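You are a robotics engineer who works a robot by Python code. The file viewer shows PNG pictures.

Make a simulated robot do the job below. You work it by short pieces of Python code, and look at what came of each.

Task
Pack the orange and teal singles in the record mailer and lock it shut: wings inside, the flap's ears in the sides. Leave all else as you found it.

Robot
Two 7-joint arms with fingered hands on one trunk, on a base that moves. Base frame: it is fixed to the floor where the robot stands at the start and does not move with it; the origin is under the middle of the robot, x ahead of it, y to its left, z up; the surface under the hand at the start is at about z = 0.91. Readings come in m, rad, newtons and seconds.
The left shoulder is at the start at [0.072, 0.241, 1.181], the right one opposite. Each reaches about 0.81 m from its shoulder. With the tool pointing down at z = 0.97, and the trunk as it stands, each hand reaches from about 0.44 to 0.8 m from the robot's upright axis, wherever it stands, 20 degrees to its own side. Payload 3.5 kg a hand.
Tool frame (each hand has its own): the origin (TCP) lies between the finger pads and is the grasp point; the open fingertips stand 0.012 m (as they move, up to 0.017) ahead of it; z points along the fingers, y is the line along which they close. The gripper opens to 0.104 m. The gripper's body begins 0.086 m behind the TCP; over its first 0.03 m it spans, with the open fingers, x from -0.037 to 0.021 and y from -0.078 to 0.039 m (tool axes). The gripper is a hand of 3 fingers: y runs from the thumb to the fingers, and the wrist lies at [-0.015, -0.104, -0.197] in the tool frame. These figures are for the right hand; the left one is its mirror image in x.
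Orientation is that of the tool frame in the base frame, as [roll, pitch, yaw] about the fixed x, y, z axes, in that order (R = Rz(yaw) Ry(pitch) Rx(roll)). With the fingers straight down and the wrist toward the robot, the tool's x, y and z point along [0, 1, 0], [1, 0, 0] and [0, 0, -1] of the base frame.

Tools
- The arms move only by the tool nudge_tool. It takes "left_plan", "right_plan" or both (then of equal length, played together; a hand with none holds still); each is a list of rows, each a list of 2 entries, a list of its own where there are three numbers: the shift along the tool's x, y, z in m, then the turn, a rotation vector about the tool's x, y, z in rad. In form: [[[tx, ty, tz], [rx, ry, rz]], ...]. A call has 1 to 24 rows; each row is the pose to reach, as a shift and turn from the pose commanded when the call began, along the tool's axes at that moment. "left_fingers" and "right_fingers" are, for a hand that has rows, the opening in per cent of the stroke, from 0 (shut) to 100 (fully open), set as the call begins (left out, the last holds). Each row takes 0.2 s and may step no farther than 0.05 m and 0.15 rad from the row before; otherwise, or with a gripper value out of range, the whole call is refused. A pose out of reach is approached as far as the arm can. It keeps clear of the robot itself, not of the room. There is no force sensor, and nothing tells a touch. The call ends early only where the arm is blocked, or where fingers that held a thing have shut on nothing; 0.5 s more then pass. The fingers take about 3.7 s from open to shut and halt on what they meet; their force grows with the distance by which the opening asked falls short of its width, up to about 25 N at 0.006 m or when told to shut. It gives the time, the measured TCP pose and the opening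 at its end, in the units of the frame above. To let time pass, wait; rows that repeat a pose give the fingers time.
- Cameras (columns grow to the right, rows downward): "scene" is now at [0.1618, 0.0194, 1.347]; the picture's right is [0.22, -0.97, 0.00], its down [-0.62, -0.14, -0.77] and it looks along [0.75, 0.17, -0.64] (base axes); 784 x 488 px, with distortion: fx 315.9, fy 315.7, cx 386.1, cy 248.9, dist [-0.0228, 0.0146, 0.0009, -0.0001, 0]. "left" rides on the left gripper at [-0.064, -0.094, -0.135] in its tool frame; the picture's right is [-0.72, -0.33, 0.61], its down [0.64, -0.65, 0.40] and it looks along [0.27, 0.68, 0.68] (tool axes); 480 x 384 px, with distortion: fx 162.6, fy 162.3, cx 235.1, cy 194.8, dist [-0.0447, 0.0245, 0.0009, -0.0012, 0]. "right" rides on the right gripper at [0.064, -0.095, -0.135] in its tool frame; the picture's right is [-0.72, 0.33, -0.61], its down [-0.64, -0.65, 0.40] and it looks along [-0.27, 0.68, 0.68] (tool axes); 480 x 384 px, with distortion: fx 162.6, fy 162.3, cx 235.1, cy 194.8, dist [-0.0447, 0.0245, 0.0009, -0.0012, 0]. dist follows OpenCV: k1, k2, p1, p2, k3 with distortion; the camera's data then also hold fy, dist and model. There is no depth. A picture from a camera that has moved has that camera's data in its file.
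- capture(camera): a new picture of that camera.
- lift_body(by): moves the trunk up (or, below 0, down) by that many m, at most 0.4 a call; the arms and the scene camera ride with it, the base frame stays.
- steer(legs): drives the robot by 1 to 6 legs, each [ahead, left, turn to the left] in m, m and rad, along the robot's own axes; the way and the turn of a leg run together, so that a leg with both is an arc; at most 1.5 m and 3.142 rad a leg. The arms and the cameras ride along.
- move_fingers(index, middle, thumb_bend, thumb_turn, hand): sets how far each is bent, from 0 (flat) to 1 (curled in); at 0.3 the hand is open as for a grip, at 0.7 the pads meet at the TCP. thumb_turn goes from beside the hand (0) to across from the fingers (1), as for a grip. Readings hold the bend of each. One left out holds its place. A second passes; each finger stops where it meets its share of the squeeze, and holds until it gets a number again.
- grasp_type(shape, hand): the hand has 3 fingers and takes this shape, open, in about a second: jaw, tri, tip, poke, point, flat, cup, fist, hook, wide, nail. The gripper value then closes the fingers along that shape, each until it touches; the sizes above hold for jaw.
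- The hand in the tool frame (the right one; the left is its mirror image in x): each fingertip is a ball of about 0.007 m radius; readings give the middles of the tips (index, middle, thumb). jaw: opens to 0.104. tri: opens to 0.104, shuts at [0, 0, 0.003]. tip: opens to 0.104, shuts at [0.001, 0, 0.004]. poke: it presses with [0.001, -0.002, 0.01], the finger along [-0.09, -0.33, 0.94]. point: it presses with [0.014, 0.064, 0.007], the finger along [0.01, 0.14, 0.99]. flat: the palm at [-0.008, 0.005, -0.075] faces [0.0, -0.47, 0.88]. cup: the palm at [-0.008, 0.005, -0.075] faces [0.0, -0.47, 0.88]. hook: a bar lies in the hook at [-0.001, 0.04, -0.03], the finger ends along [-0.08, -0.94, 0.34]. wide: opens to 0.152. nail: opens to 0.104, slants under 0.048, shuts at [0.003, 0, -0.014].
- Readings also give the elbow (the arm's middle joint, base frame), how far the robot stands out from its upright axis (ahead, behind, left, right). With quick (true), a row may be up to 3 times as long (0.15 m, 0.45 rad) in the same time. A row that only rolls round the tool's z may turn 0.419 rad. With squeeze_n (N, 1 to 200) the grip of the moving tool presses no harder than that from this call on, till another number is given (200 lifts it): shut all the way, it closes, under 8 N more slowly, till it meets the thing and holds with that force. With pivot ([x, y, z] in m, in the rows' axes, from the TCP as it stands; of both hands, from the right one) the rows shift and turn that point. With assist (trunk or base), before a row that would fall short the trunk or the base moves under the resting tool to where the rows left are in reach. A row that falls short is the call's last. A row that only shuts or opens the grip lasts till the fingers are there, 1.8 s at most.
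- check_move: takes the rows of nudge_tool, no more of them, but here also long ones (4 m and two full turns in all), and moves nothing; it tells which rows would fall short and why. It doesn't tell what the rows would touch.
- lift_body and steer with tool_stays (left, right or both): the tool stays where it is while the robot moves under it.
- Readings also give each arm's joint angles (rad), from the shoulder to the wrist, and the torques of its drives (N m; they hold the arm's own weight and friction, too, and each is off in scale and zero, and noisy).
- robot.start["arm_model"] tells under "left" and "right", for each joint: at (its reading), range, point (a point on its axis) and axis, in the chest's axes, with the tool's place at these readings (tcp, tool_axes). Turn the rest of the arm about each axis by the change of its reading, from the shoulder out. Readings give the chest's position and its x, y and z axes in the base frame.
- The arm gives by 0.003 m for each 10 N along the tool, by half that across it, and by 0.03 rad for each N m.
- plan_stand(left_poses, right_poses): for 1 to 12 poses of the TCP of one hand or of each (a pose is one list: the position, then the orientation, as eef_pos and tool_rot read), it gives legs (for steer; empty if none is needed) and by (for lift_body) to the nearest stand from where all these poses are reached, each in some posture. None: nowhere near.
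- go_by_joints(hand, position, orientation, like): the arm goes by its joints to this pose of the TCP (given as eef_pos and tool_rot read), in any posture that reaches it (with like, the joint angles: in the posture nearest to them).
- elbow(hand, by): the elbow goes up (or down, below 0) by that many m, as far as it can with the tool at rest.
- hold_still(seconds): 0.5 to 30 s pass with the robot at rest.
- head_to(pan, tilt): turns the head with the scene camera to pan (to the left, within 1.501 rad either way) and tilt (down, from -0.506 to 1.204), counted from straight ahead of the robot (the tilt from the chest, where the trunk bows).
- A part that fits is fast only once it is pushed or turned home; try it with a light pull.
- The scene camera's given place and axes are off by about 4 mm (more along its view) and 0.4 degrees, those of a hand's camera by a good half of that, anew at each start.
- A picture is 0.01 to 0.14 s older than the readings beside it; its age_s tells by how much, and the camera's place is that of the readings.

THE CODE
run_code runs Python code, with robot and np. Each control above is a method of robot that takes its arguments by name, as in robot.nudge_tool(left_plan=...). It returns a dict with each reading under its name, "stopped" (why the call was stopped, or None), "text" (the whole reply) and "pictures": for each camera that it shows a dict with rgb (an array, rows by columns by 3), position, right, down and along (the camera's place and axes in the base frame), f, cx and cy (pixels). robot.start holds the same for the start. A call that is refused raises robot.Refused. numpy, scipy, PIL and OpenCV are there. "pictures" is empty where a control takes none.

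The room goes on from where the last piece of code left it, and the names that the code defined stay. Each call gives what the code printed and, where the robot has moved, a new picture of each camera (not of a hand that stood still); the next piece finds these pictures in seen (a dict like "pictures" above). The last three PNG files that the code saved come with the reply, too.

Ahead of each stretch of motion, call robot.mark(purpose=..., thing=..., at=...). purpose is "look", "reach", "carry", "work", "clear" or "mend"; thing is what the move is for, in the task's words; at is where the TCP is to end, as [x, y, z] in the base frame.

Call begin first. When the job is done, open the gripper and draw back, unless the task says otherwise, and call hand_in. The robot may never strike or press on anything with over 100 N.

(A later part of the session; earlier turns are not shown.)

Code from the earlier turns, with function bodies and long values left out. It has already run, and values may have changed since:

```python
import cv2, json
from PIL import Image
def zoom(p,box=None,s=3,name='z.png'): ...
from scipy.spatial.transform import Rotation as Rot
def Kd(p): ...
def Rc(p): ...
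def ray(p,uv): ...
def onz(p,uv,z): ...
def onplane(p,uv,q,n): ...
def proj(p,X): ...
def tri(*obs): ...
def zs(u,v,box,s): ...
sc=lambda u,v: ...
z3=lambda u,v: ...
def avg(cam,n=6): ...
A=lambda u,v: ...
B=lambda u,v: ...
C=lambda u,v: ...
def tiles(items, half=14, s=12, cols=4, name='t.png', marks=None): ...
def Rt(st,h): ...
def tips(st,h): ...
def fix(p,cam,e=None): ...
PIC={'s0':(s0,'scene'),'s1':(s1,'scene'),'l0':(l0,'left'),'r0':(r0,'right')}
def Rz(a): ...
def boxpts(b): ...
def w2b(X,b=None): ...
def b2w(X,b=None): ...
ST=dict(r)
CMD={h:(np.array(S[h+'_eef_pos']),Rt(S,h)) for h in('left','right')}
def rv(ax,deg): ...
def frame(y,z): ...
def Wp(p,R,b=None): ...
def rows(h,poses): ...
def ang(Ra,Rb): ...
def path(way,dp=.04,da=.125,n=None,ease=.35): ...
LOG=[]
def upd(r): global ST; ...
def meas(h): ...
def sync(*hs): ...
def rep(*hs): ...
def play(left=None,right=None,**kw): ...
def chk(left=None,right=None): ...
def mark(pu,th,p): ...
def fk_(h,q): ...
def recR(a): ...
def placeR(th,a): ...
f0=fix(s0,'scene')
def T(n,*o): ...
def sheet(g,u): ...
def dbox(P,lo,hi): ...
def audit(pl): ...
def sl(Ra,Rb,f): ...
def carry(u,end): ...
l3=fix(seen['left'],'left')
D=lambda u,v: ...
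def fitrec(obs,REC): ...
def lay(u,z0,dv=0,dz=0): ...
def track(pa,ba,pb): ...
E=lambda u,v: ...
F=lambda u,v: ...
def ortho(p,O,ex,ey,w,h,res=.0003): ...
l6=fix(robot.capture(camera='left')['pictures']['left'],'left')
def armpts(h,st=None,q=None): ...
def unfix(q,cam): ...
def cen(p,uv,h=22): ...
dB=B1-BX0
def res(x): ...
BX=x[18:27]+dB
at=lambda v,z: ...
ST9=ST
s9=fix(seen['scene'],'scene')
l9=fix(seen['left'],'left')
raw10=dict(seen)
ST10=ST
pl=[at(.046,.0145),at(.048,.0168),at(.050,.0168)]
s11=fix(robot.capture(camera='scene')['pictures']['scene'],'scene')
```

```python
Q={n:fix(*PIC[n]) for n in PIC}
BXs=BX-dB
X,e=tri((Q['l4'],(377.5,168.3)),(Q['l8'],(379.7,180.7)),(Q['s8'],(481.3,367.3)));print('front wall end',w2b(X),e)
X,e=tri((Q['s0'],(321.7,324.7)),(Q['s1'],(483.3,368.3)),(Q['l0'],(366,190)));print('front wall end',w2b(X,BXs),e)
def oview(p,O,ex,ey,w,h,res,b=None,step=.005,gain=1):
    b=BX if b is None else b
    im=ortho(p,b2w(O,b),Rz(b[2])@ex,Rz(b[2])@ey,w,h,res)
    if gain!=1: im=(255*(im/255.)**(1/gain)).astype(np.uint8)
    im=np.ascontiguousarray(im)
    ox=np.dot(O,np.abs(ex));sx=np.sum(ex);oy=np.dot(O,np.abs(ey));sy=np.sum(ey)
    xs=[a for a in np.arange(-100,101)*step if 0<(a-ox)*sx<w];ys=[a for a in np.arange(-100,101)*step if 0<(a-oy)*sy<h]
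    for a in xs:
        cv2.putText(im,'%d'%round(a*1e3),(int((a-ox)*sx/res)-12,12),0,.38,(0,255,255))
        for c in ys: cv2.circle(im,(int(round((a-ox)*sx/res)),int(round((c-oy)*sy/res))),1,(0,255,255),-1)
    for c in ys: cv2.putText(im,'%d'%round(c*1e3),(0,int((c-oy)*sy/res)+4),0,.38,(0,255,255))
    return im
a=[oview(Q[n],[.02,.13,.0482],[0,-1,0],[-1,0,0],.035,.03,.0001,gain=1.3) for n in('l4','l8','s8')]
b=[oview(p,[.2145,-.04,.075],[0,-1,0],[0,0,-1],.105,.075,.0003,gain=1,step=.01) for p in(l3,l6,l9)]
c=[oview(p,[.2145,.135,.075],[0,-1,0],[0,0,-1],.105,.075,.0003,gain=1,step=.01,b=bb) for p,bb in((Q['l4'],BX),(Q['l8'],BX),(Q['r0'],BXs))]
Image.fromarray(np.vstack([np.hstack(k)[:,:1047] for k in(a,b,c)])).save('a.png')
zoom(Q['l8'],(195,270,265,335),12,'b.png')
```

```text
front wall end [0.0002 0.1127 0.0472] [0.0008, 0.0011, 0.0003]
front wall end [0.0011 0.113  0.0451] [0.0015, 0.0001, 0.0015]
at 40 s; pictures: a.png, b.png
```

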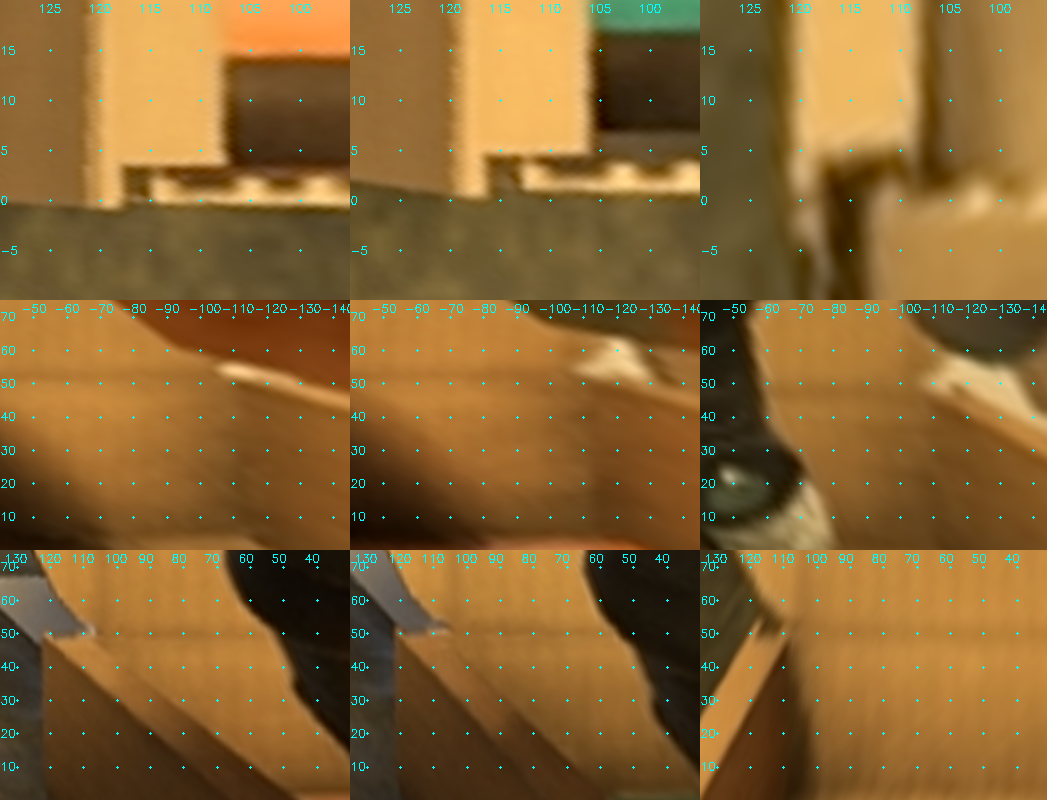

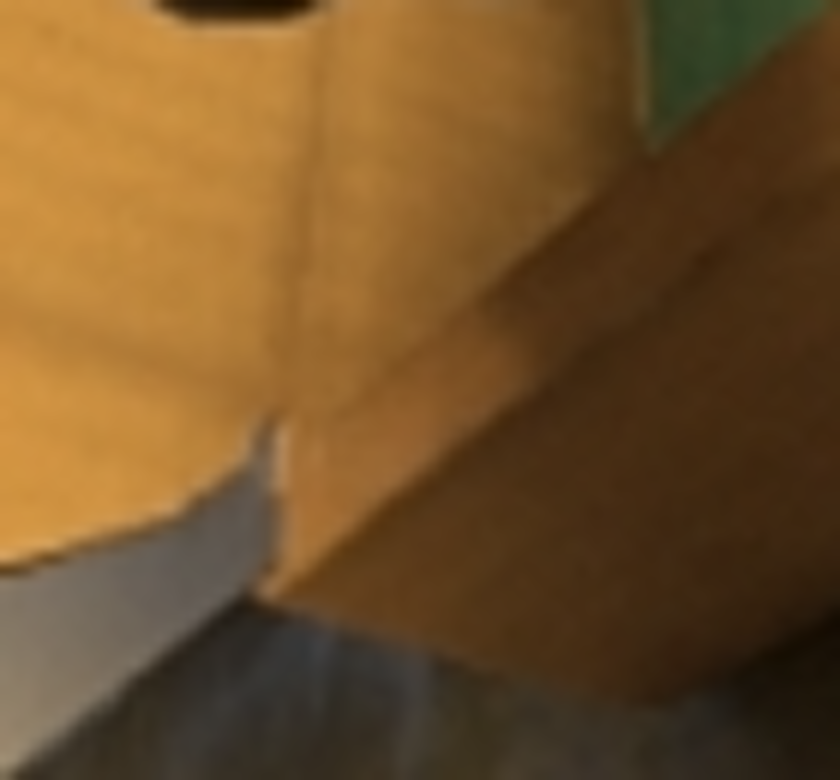

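```python
raw11=dict(seen);ST11=ST
l11=fix(seen['left'],'left');l10=fix(raw10['left'],'left')
c=b2w([[.017,-.1068,.0084],[.201,.0772,.0084],[.017,.0772,.0084]])
bp=boxpts(BX);c=np.vstack([c,[bp[k] for k in('OFRt','IFLt','OBLt')]])
tiles([(l11,q,'',proj(l11,c)) for q in proj(l11,c)]+[(l11,proj(l11,tips(ST,'left'))[2],'th',proj(l11,tips(ST,'left'))),(s11,proj(s11,tips(ST,'left'))[2],'th',proj(s11,tips(ST,'left')))],name='a.png')
print(w2b(tri((l11,cen(l11,(250,220),20)),(s9,cen(s9,(566,359))),(l9,cen(l9,(301,240))))[0]),w2b(l11['position']))
```

```text
[ 0.1102 -0.0042  0.0054] [0.0213 0.1437 0.1233]
at 40 s; pictures: a.png
```

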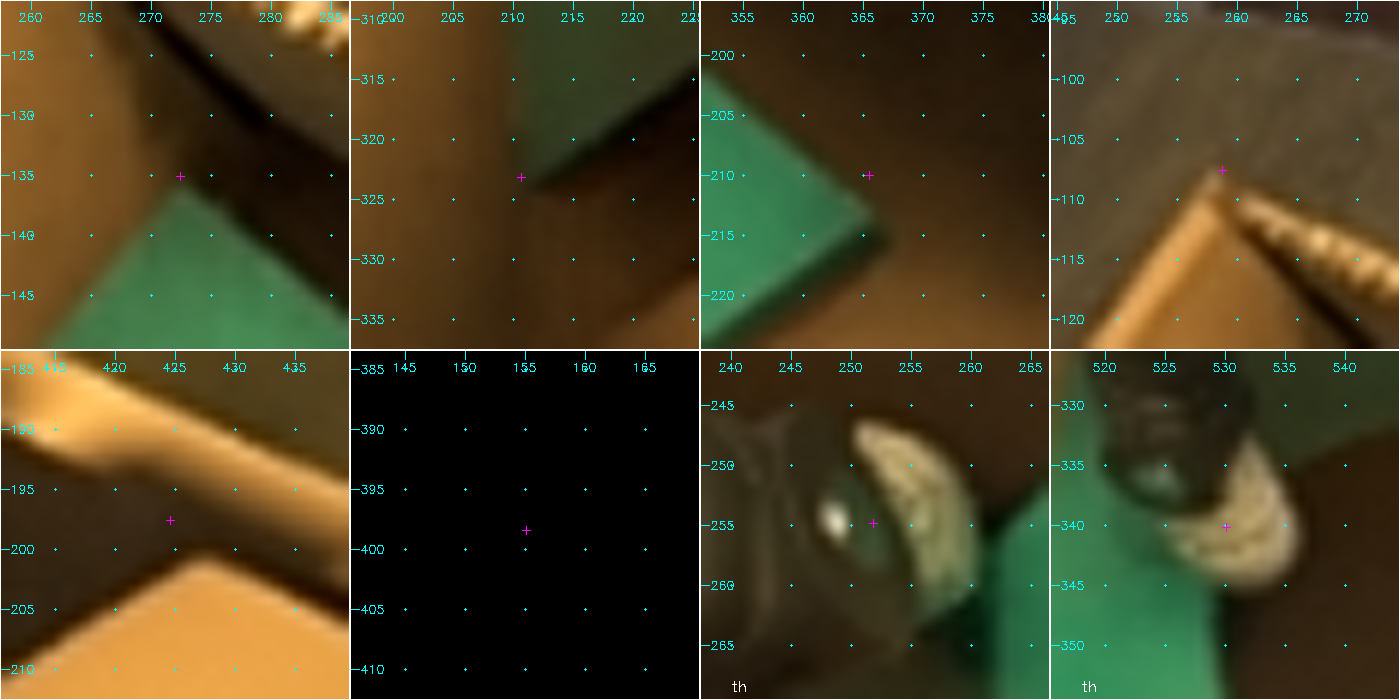

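```python
R=placeR(95,3);tt=np.array([.002,.0555,.004])
up=Wp([.109,.024,.042],placeR(80,8))
pl=[up]+path([up,at(-.036,.028)],n=8)+[at(-.036,.020),at(-.036,.0146),at(-.033,.0146),at(-.028,.0146),at(-.023,.0146)]
mark("mend","teal single",pl[-1][0])
r=play(left=pl,left_fingers=92);print(ST['left_joint torques'],w2b(tips(ST,'left')))
s12=fix(robot.capture(camera='scene')['pictures']['scene'],'scene');track(s9,BX,s12)
```

```text
left t 43.3 box [0.108  0.0292 0.0256] err [ 0.0012 -0.0028  0.0023] aerr 0.009 w 0.0966 bend [0.32, 0.31, 0.34, 0.98] 
   q [1.471, 0.707, -1.332, 1.553, 1.573, -1.105, -0.452] tips [[-0.0061, 0.0548, 0.0044], [0.0114, 0.0574, 0.004], [-0.0006, -0.0551, 0.0029]]
[10.05, 1.44, 4.16, -0.1, -0.24, -0.4, -0.12] [[ 0.102  -0.0251  0.0166]
 [ 0.1194 -0.0278  0.0177]
 [ 0.1077  0.0843  0.027 ]]
[  0.1   0.   -0.1  -0.1   2.7 -13.9  -0.    0.   -0.    0.    0.    0.1  -0.    0.    0.   -0.1  -2.6  -3.4   0.    0. ]
shift [0.     0.0001 0.    ] 0.00025162373190671896
at 43 s; pictures: scene, left
```

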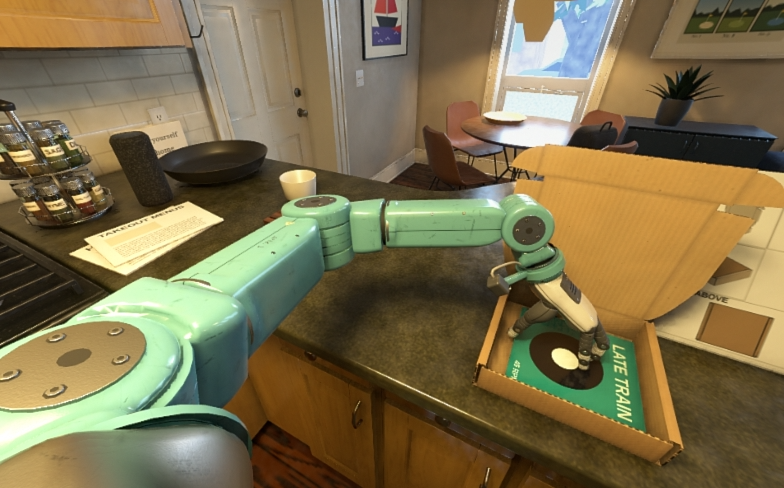

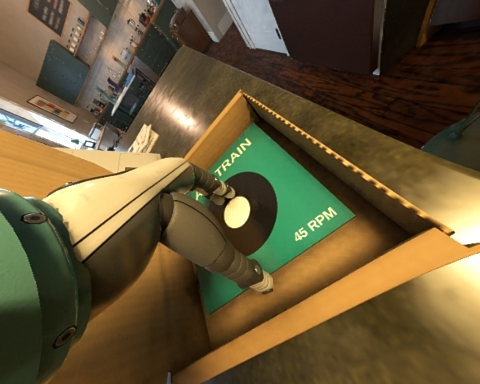

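```python
raw12=dict(seen);ST12=ST
def wingR(deg):
    a=np.radians(deg);return frame([np.cos(a),np.sin(a),0],[np.sin(a),-np.cos(a),0])
Rn=placeR(95,3);Rg=Rz(-.356)@wingR(8)
pl=path([CMD['left'],Wp([.105,.032,.07],sl(Rn,Rg,.04)),Wp([.085,.06,.17],sl(Rn,Rg,.45))],dp=.035,da=.135)
mark("clear","teal single",pl[-1][0])
print(len(pl));play(left=pl,left_fingers=40)
x_,y_,h_=ST['robot x, y, heading'];goal=b2w([-.52,0,0]);th=BX[2]-h_
d=Rz(-h_)[:2,:2]@(goal[:2]-[x_,y_]);V=np.array([[np.sin(th),-(1-np.cos(th))],[1-np.cos(th),np.sin(th)]])/th
leg=[*map(float,np.linalg.solve(V,d)),float(th)];print(leg)
mark("reach","mailer's wings",b2w([.2145,.13,.17]))
r=upd(robot.steer(legs=[leg]));sync()
mark("look","mailer's wings",CMD['left'][0])
r=upd(robot.head_to(pan=0,tilt=.68));sync();rep()
print(w2b([*ST['robot x, y, heading'][:2],0]),ST['robot x, y, heading'][2]-BX[2])
```

```text
9
left t 45.5 box [0.0859 0.0596 0.1691] err [ 0.0009 -0.0004 -0.0009] aerr 0.004 w 0.0417 bend [0.54, 0.54, 0.53, 1.0] 
   q [1.372, 1.014, -1.035, 1.684, 2.086, -0.946, -0.024] tips [[-0.0056, 0.0274, 0.0047], [0.011, 0.0285, 0.004], [-0.0003, -0.0276, 0.0034]]
[-0.04579607620320285, -0.09702713232351845, 0.35595866086428746]
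left t 48.8 box [-0.0014  0.1634  0.1697] err [0. 0. 0.] aerr 0.000 w 0.0417 bend [0.54, 0.54, 0.53, 1.0] 
   q [1.374, 1.012, -1.035, 1.681, 2.086, -0.949, -0.024] tips [[-0.0056, 0.0274, 0.0047], [0.011, 0.0285, 0.004], [-0.0003, -0.0276, 0.0034]]
right t 48.8 box [-0.0097 -0.064   0.2202] err [0. 0. 0.] aerr 0.000 w 0.1035 bend [0.3, 0.3, 0.3, 0.97] 
   q [1.861, 0.403, -1.236, 1.817, -1.997, 1.787, -1.854] tips [[0.0058, 0.0578, 0.0025], [-0.0101, 0.0587, 0.0038], [-0.0005, -0.0596, 0.0024]]
[-0.5261 -0.0029 -0.9114] -0.00695866086428748
at 49 s; pictures: scene, right, left
```

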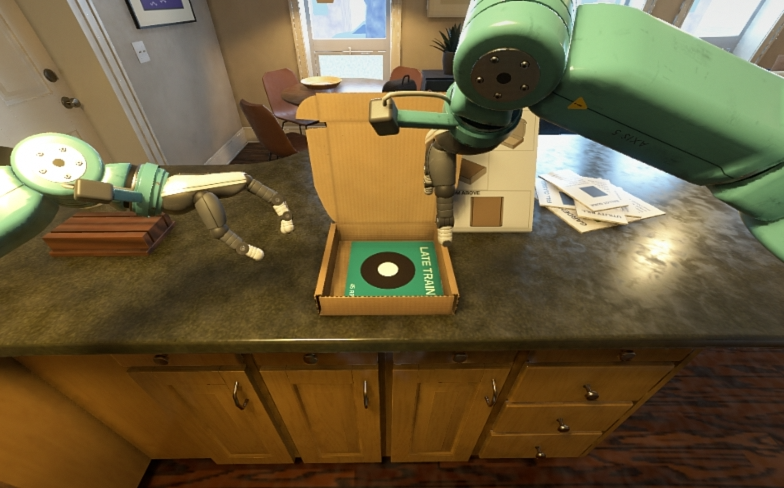

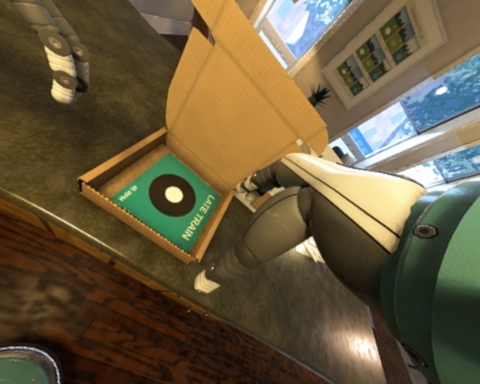

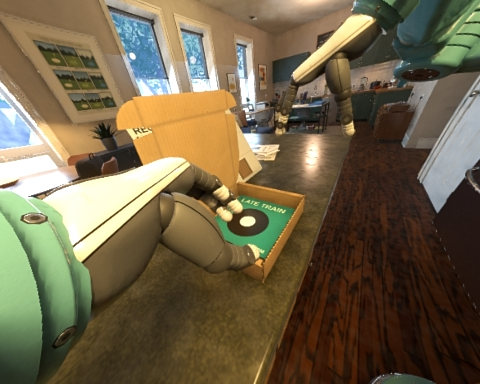

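```python
def grab():
    return {c:fix(robot.capture(camera=c)['pictures'][c],c) for c in('scene','left','right')}
V13=grab();ST13=ST
HU,HZ=.2155,.0487   # lid hinge
LL,FL_=.2153,.0475
def lidpt(al,s,v,w=0):
    a=np.radians(al);return np.array([HU-s*np.cos(a)-w*np.sin(a),v,HZ+s*np.sin(a)-w*np.cos(a)])
def flappt(al,be,s,v,w=0):
    a=np.radians(al-be);return lidpt(al,LL,v)+[-s*np.cos(a)-w*np.sin(a),0,s*np.sin(a)-w*np.cos(a)]
WING=[(0,0),(.002,.006),(.01,.014),(.03,.024),(.05,.031),(.07,.036),(.09,.040),(.2015,.040),(.206,0)]
EAR=[(.002,0),(.006,.0418),(.016,.039),(.026,.034),(.034,.027),(.040,.017),(.043,.006),(.0435,0)]
def wingpt(al,ps,s,w,sg): return lidpt(al,s,sg*(.104+w*np.cos(np.radians(ps))),w*np.sin(np.radians(ps)))
def earpt(al,be,e,s,w,sg): return flappt(al,be,s,sg*(.1153+w*np.cos(np.radians(e))),w*np.sin(np.radians(e)))
def wires(al=90,be=0,ps=(0,0),es=(0,0)):
    W,L,H=BX[4:7];o=[]
    for sg,p_,e in zip((1,-1),ps,es):
        o.append([[0,sg*W,0],[0,sg*W,H],[L,sg*W,H],[L,sg*W,0],[0,sg*W,0]])
        o.append([wingpt(al,p_,s,w,sg) for s,w in WING]);o.append([earpt(al,be,e,s,w,sg) for s,w in EAR])
    o.append([[0,-.113,0],[0,.113,0],[0,.113,.047],[0,-.113,.047],[0,-.113,0]])
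    o.append([lidpt(al,s,v) for s,v in[(0,.1055),(LL,.1055),(LL,-.1055),(0,-.1055)]])
    o.append([flappt(al,be,s,v) for s,v in[(0,.1168),(FL_,.1168),(FL_,-.1168),(0,-.1168),(0,.1168)]])
    return [np.array(a,float) for a in o]
def over(p,ws,box=None,s=3,name=None,pts=None):
    im=np.asarray(p['rgb']).astype(np.uint8);box=box or (0,0,im.shape[1],im.shape[0])
    im=cv2.resize(im[box[1]:box[3],box[0]:box[2]],None,fx=s,fy=s,interpolation=cv2.INTER_CUBIC).copy()
    for w in ws:
        P=b2w(np.vstack([np.linspace(a,b,max(2,int(np.linalg.norm(a-b)/.004))) for a,b in zip(w,w[1:])]))
        Xc=(P-p['position'])@Rc(p);P=P[Xc[:,2]>.42*np.linalg.norm(Xc,axis=1)]
        if len(P):
            for q in (proj(p,P)-box[:2]+.5)*s: cv2.circle(im,(int(q[0]),int(q[1])),1,(0,255,255),-1)
    if pts is not None:
        for q in (proj(p,pts)-box[:2]+.5)*s: cv2.drawMarker(im,(int(q[0]),int(q[1])),(255,0,255),cv2.MARKER_CROSS,9,1)
    if name: Image.fromarray(im).save(name)
    return im
over(V13['scene'],wires(),(280,80,490,330),4,'a.png');over(V13['left'],wires(),(100,70,330,300),4,'b.png');over(V13['right'],wires(),(60,0,340,280),4,'c.png');
```

```text
at 49 s; pictures: a.png, b.png, c.png
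```

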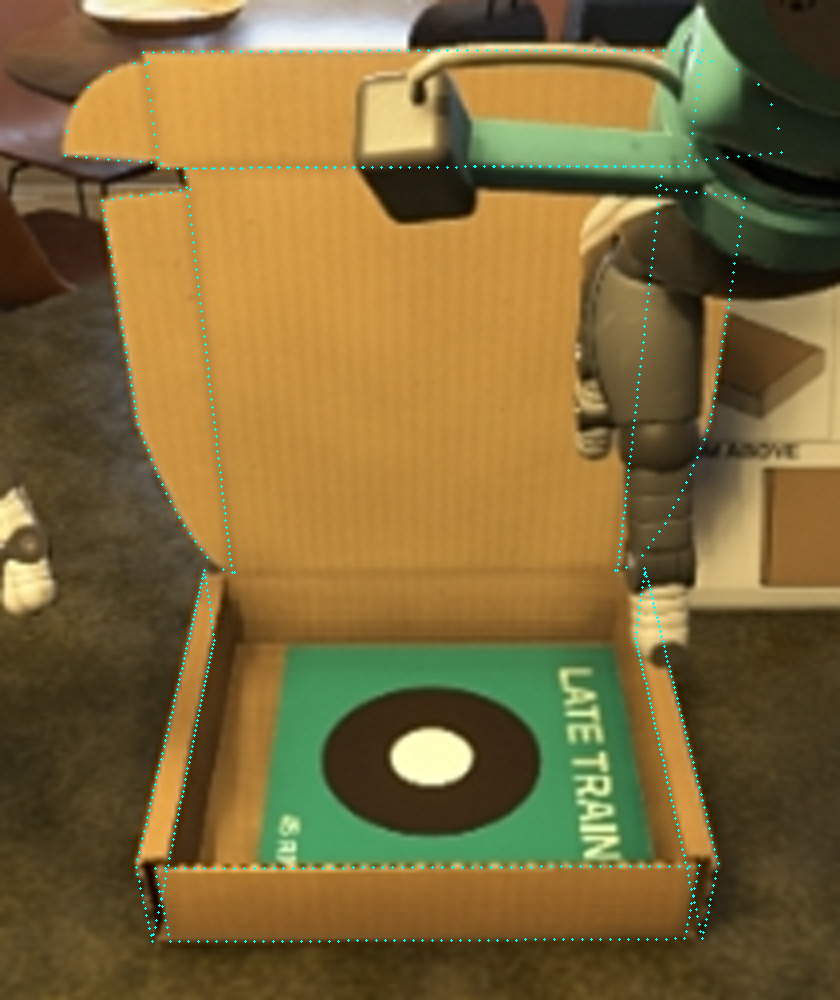

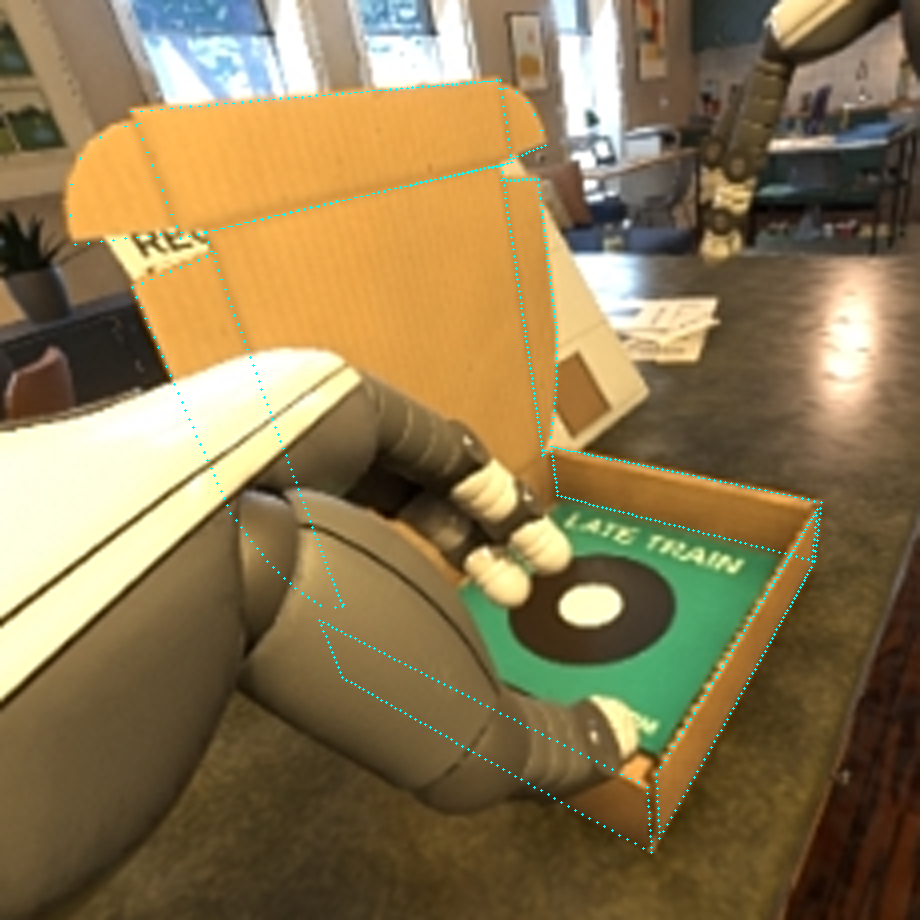

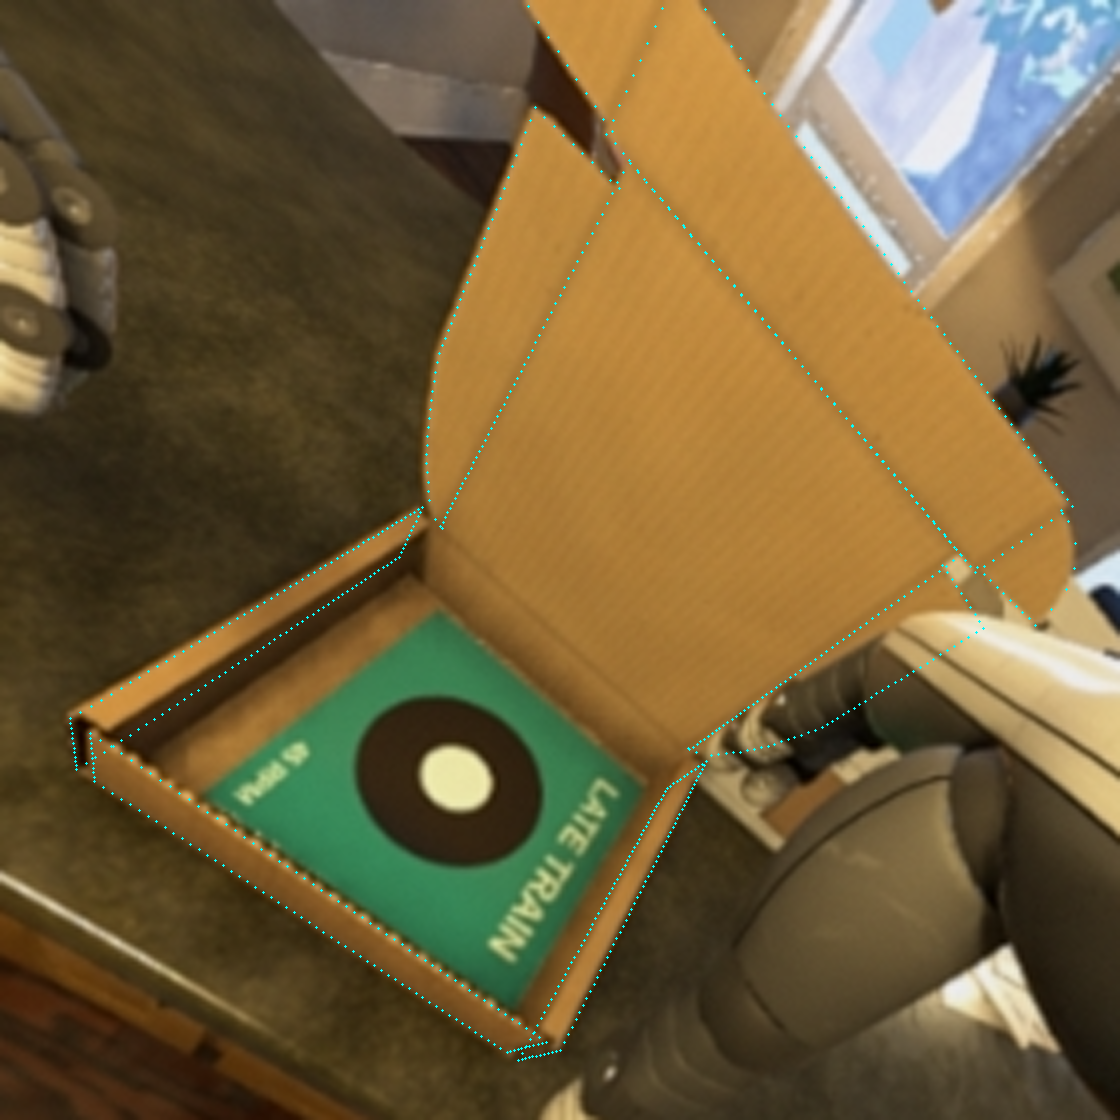

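```python
Mv=np.diag([1,-1,1.])
def mir(p,R): return (Mv@np.array(p,float),Mv@R@np.diag([-1,1,1.]))
def both(L): return [Wp(*a) for a in L],[Wp(*mir(*a)) for a in L]
def path2(wl,wr,**k):
    n=max(len(path(wl,**k)),len(path(wr,**k)));return path(wl,n=n,**k),path(wr,n=n,**k)
SW=.12
def pinchpose(ps,hd,r=.026):
    R=wingR(hd);p=wingpt(90,ps,SW,r,1)+[.001,0,0];return (p-R@[0,0,.003],R)
g0=pinchpose(0,8)
pre=(g0[0]+[-.004,.05,0],g0[1])
L,Rr=both([pre,g0])
wl=[CMD['left'],Wp([.12,.205,.17],sl(Rz(BX[2]).T@CMD['left'][1],g0[1],.7))]+L
wr=[CMD['right'],Wp([.09,-.19,.19],sl(Rz(BX[2]).T@CMD['right'][1],mir(*g0)[1],.62))]+Rr
pL,pR=path2(wl,wr,dp=.035,da=.13)
print(len(pL));print(np.hstack([[w2b(p) for p,R in pL],[w2b(p) for p,R in pR]]))
f1=both([pinchpose(ps,8+ps*54/70) for ps in(20,45,70)])
print(chk(pL+f1[0],pR+f1[1]))
```

```text
15
[[ 0.0041  0.1713  0.1698 -0.0058 -0.0818  0.2179]
 [ 0.0138  0.181   0.1699  0.0019 -0.1061  0.2143]
 [ 0.0256  0.1888  0.1699  0.012  -0.1285  0.2106]
 [ 0.0393  0.1948  0.17    0.0241 -0.1484  0.2068]
 [ 0.0548  0.1993  0.17    0.0382 -0.1652  0.2029]
 [ 0.0718  0.2023  0.17    0.0539 -0.1782  0.1988]
 [ 0.0902  0.2041  0.17    0.071  -0.1868  0.1946]
 [ 0.1096  0.2049  0.17    0.0893 -0.19    0.1902]
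 [ 0.1305  0.2046  0.1699  0.1107 -0.1898  0.1856]
 [ 0.1548  0.2019  0.1696  0.1349 -0.1893  0.1811]
 [ 0.1804  0.1972  0.1692  0.1604 -0.1884  0.1766]
 [ 0.2051  0.1892  0.1688  0.1873 -0.1869  0.1722]
 [ 0.2146  0.1668  0.1687  0.2136 -0.1771  0.1687]
 [ 0.2159  0.1447  0.1687  0.2158 -0.1483  0.1687]
 [ 0.2161  0.133   0.1687  0.2161 -0.133   0.1687]]
every row is in reach
left fingertips at the last pose, as now bent (base frame): [[0.605, 0.283, 1.086], [0.605, 0.283, 1.069], [0.597, 0.228, 1.08]]
right fingertips at the last pose, as now bent (base frame): [[0.725, 0.004, 1.087], [0.726, 0.004, 1.07], [0.636, 0.08, 1.081]]
at 49 s; pictures: scene
```

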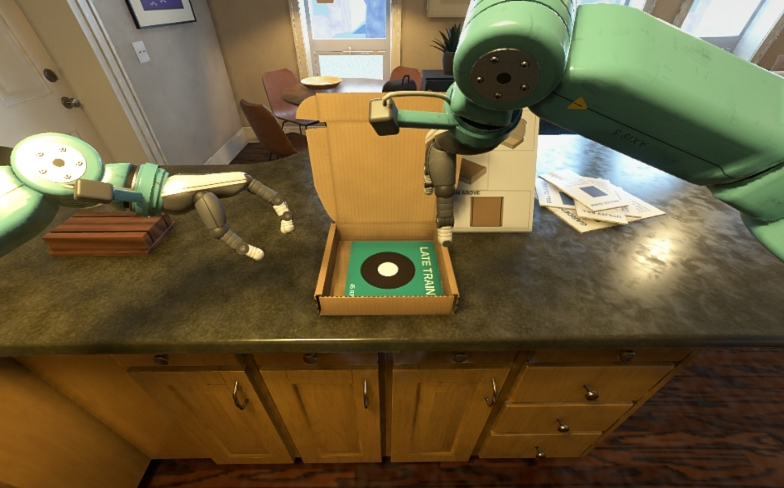

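```python
mark("reach","mailer's wings",pL[-1][0])
play(pL,pR,left_fingers=25,right_fingers=25)
r=play([pL[-1]],[pR[-1]],left_fingers=0,right_fingers=0,squeeze_n=12)
print(w2b(armpts('left'))[3:6],w2b(armpts('right'))[3:6])
V14=grab();ST14=ST
over(V14['scene'],wires(),(270,80,500,330),4,'a.png',np.vstack([tips(ST,'left'),tips(ST,'right')]));
```

```text
left t 52.2 box [0.216  0.1327 0.168 ] err [-0.0001 -0.0003 -0.0007] aerr 0.006 w 0.0262 bend [0.61, 0.6, 0.6, 1.0] 
   q [1.223, 0.454, -0.822, 0.86, 2.393, -0.567, 0.101] tips [[-0.0057, 0.0187, 0.0046], [0.0107, 0.0194, 0.0035], [-0.0007, -0.0216, 0.0034]]
right t 52.2 box [ 0.214  -0.134   0.1687] err [-0.0021 -0.001   0.    ] aerr 0.005 w 0.0242 bend [0.6, 0.6, 0.61, 1.0] 
   q [1.159, 0.354, -0.539, 0.841, -1.1, 0.674, -2.916] tips [[0.006, 0.0198, 0.0038], [-0.0105, 0.0203, 0.0038], [0.0001, -0.0208, 0.0025]]
left t 54.2 box [0.2158 0.1327 0.168 ] err [-0.0003 -0.0003 -0.0007] aerr 0.008 w 0.0003 bend [0.71, 0.7, 0.69, 1.0] 
   q [1.223, 0.454, -0.822, 0.86, 2.393, -0.567, 0.101] tips [[-0.0061, 0.0045, 0.0025], [0.0107, 0.0063, 0.0044], [0.0, -0.008, 0.0035]]
right t 54.2 box [ 0.214  -0.1342  0.1688] err [-0.002  -0.0012  0.0001] aerr 0.005 w 0.0003 bend [0.7, 0.71, 0.69, 1.0] 
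   q [1.159, 0.354, -0.541, 0.841, -1.101, 0.674, -2.915] tips [[0.006, 0.002, 0.0038], [-0.0115, 0.0039, 0.002], [-0.0006, -0.0097, 0.0028]]
[[-0.1928  0.3522  0.1528]
 [-0.1001  0.3547  0.1405]
 [ 0.0843  0.3135  0.1518]] [[-0.1948 -0.3328  0.1368]
 [-0.1019 -0.3384  0.1265]
 [ 0.084  -0.3149  0.1529]]
at 54 s; pictures: scene, right, left, a.png
```

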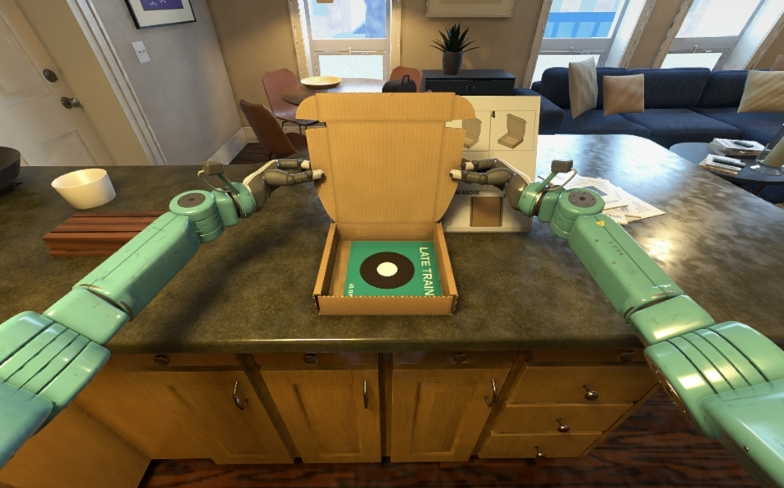

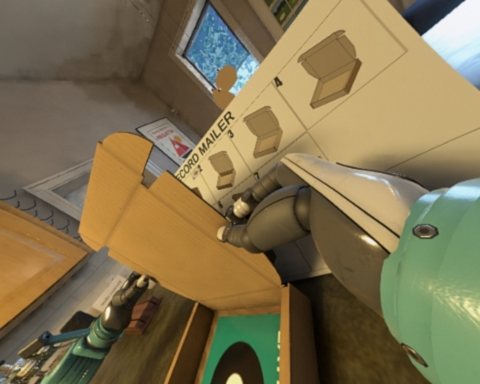

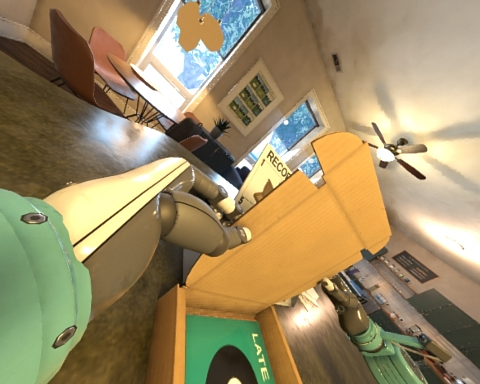

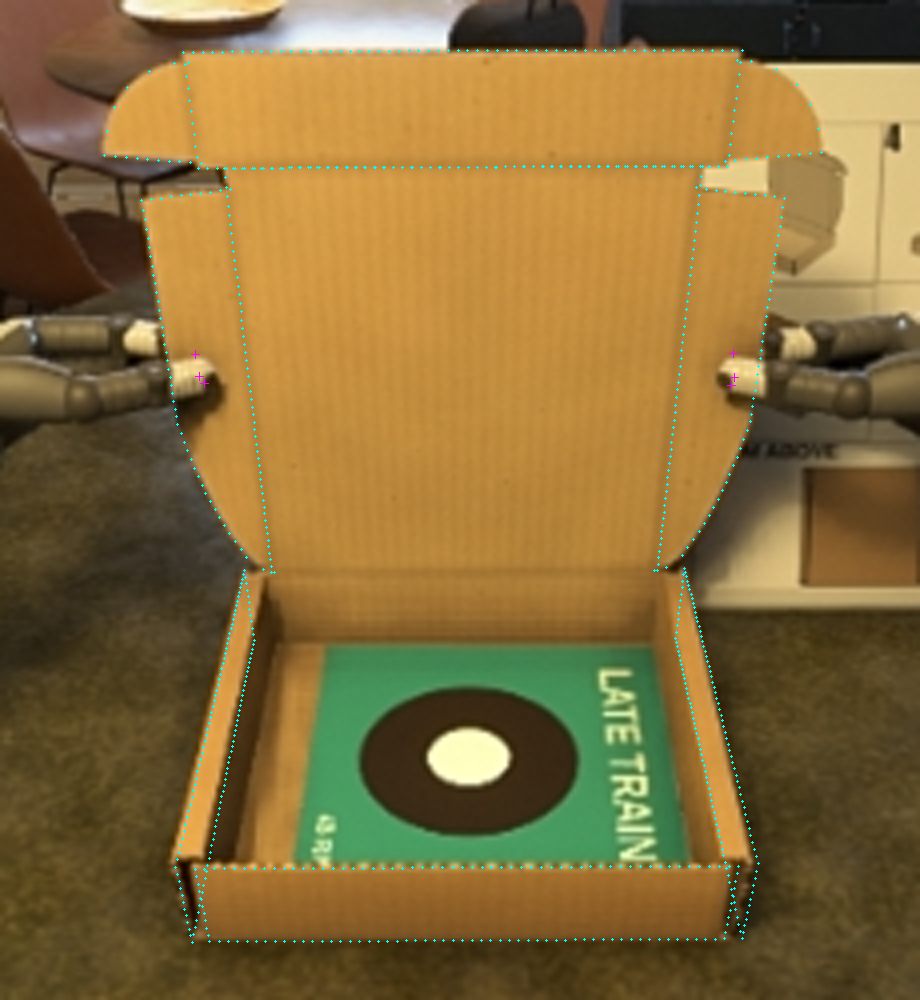

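```python
ec=np.array([.034,0,.0597]);ec/=np.linalg.norm(ec);O=np.array([.2505,.05,.013])+ec*.30
ims=[ortho(p,b2w(O,BXs),Rz(BXs[2])@[0,-1,0],Rz(BXs[2])@-ec,.42,.32,.0006) for p in(V14['right'],V14['scene'],V14['left'],f0)]
Image.fromarray(np.vstack([np.hstack(ims[:2]),np.hstack(ims[2:])])).save('a.png')
f1=both([pinchpose(ps,8+ps*54/70) for ps in(5,13,22,31,40,49,58,66,70)])
print(chk(*f1))
def ik(h,pose,q0,st=None,wq=1e-3):
    st=ST if st is None else st
    C_=np.array(st['chest axes']).T;c=np.array(st['chest position']);pt=C_.T@(pose[0]-c);Rt_=C_.T@pose[1];q=np.array(q0,float)
    for it in range(60):
        p,R,P=fk_(h,q);e=np.r_[pt-p,.3*Rot.from_matrix(Rt_@R.T).as_rotvec()]
        if np.linalg.norm(e)<2e-4:break
        J=np.zeros((6,7))
        for j in range(7):
            d=q.copy();d[j]+=1e-5;p2,R2,_=fk_(h,d);J[:,j]=np.r_[p2-p,.3*Rot.from_matrix(R2@R.T).as_rotvec()]/1e-5
        dq=J.T@np.linalg.solve(J@J.T+wq*.1*np.eye(6),e);q+=dq*min(1,.3/np.abs(dq).max())
    return q
for h,pl in zip(('left','right'),f1):
    q=ST[h+'_joint angles']
    for a in pl: q=ik(h,a,q);print(h,q.round(2),w2b(armpts(h,q=q))[3])
```

```text
every row is in reach
left fingertips at the last pose, as now bent (base frame): [[0.601, 0.26, 1.086], [0.602, 0.261, 1.069], [0.6, 0.247, 1.08]]
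right fingertips at the last pose, as now bent (base frame): [[0.683, 0.042, 1.087], [0.683, 0.039, 1.07], [0.673, 0.049, 1.081]]
left [ 1.2   0.51 -0.87  1.    2.36 -0.42  0.19] [-0.2019  0.3668  0.1483]
left [ 1.2   0.59 -1.01  1.18  2.31 -0.16  0.35] [-0.212   0.3874  0.1514]
left [ 1.35  0.68 -1.35  1.34  2.37  0.17  0.51] [-0.2116  0.4077  0.1838]
left [ 1.5   0.7  -1.61  1.45  2.56  0.45  0.47] [-0.2055  0.4112  0.2131]
left [ 1.54  0.68 -1.69  1.53  2.71  0.67  0.37] [-0.2001  0.4056  0.2208]
left [ 1.55  0.63 -1.7   1.59  2.8   0.88  0.3 ] [-0.1931  0.3947  0.2212]
left [ 1.54  0.57 -1.7   1.61  2.86  1.07  0.25] [-0.1847  0.3788  0.2183]
left [ 1.53  0.51 -1.69  1.6   2.9   1.23  0.22] [-0.1767  0.3607  0.2145]
left [ 1.53  0.47 -1.68  1.58  2.91  1.3   0.2 ] [-0.1728  0.3504  0.2124]
right [ 1.11  0.4  -0.59  0.98 -1.16  0.53 -2.79] [-0.2048 -0.3445  0.1268]
right [ 1.09  0.49 -0.75  1.16 -1.31  0.29 -2.51] [-0.2172 -0.3677  0.1247]
right [ 1.46  0.68 -1.54  1.32 -0.97 -0.23 -2.32] [-0.2074 -0.4086  0.2055]
right [ 1.6   0.67 -1.77  1.44 -0.63 -0.49 -2.51] [-0.2016 -0.4081  0.2328]
right [ 1.64  0.64 -1.84  1.52 -0.44 -0.71 -2.64] [-0.196  -0.4012  0.2418]
right [ 1.65  0.6  -1.86  1.57 -0.32 -0.9  -2.73] [-0.1889 -0.3897  0.2436]
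right [ 1.65  0.54 -1.85  1.59 -0.24 -1.09 -2.78] [-0.1806 -0.3735  0.2419]
right [ 1.64  0.47 -1.84  1.58 -0.18 -1.24 -2.82] [-0.1728 -0.3555  0.2386]
right [ 1.63  0.44 -1.83  1.57 -0.16 -1.32 -2.84] [-0.169  -0.3453  0.2366]
at 54 s; pictures: scene, a.png
```

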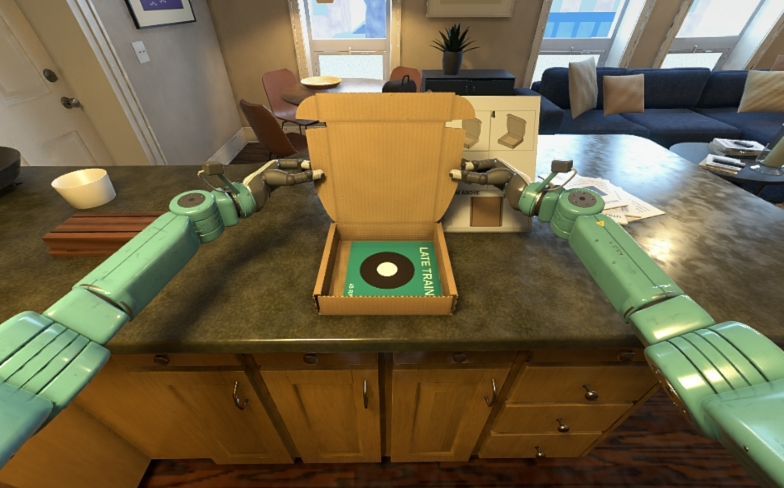

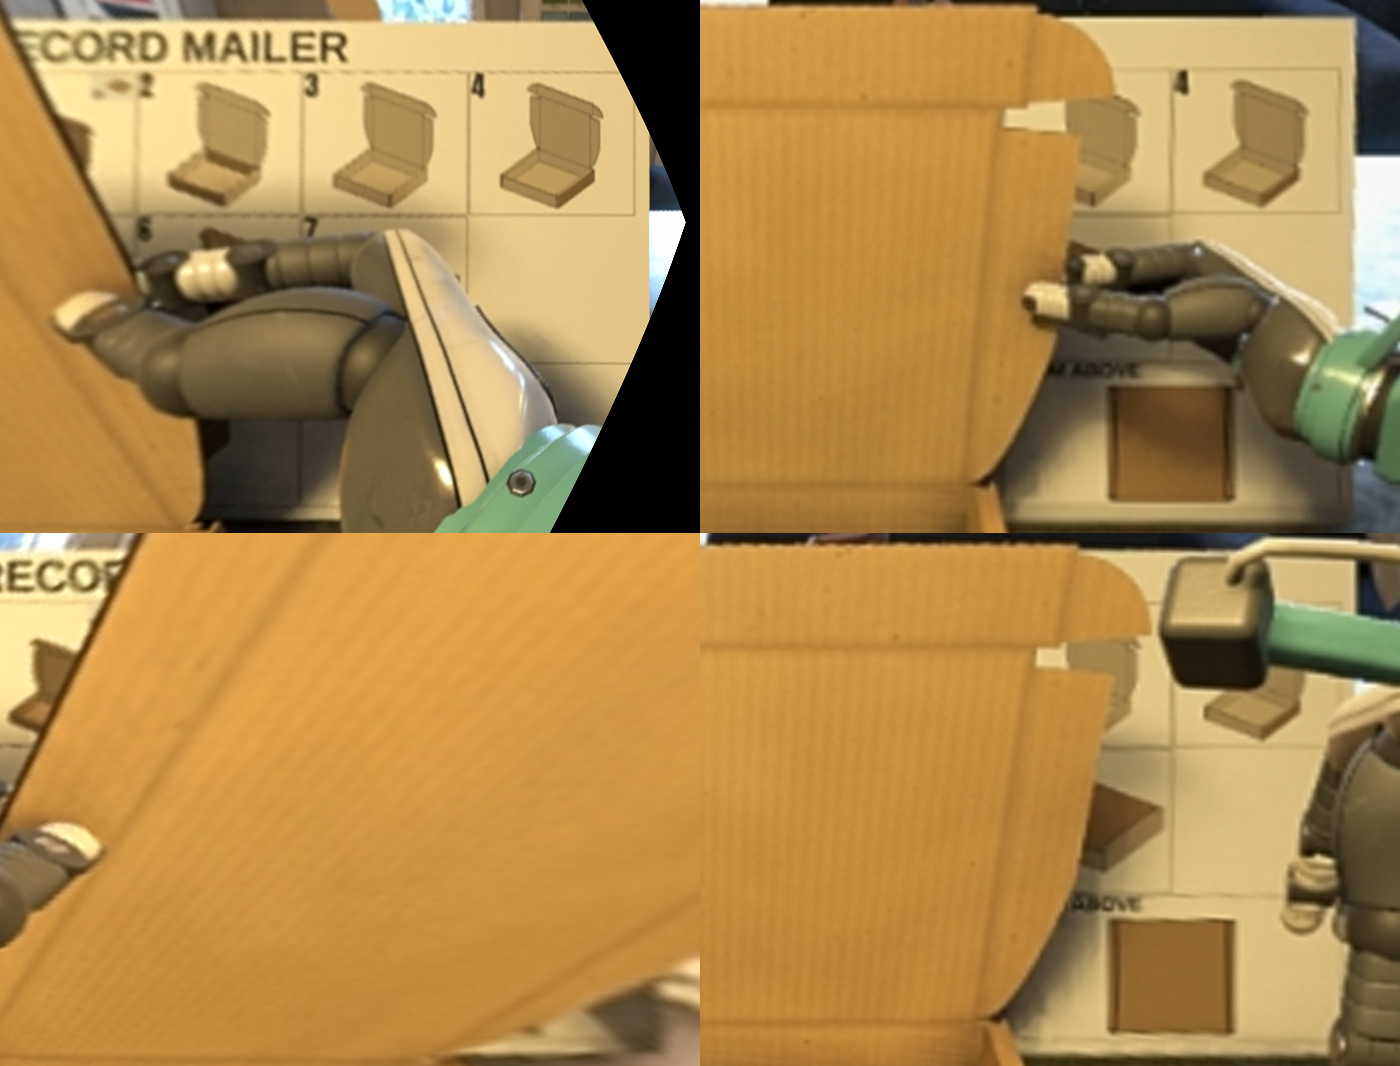

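```python
f1=both([pinchpose(ps,8+ps*54/70+4*np.sin(np.pi*min(1,ps/45))) for ps in(2,6,10,15,20,26,33,41,49,57,65,70)])
mark("work","mailer's wings",f1[0][-1][0])
r=play(*f1)
print(w2b(armpts('left'))[3:6],w2b(armpts('right'))[3:6])
def views(ws,sb=(270,80,500,330)):
    V=grab();tp=np.vstack([tips(ST,'left'),tips(ST,'right')])
    over(V['scene'],ws,sb,4,'a.png',tp);over(V['left'],ws,(120,84,480,384),3,'b.png',tp);over(V['right'],ws,(0,84,360,384),3,'c.png',tp);return V
V15=views(wires(90,0,(70,70)));ST15=ST
```

```text
left t 57.4 box [0.1895 0.121  0.168 ] err [ 0.0001  0.0067 -0.0007] aerr 0.012 w 0.0006 bend [0.69, 0.69, 0.69, 1.0] 
   q [1.381, 0.485, -1.48, 1.588, 2.819, 1.272, 0.07] tips [[-0.0049, 0.0083, 0.0041], [0.0102, 0.0077, 0.0049], [-0.0004, -0.0057, 0.0019]]
right t 57.4 box [ 0.1895 -0.1227  0.17  ] err [ 0.0001 -0.0084  0.0013] aerr 0.017 w 0.0003 bend [0.67, 0.71, 0.69, 1.0] 
   q [1.663, 0.447, -1.871, 1.58, -0.136, -1.33, -2.801] tips [[0.0049, 0.0037, 0.0042], [-0.0102, 0.0064, 0.0027], [0.0002, -0.0089, 0.0024]]
[[-0.1833  0.3542  0.1788]
 [-0.1191  0.2876  0.1648]
 [-0.034   0.1189  0.1529]] [[-0.169  -0.3477  0.245 ]
 [-0.1082 -0.283   0.2151]
 [-0.0341 -0.1196  0.155 ]]
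at 57 s; pictures: scene, right, left, a.png, b.png, c.png
```

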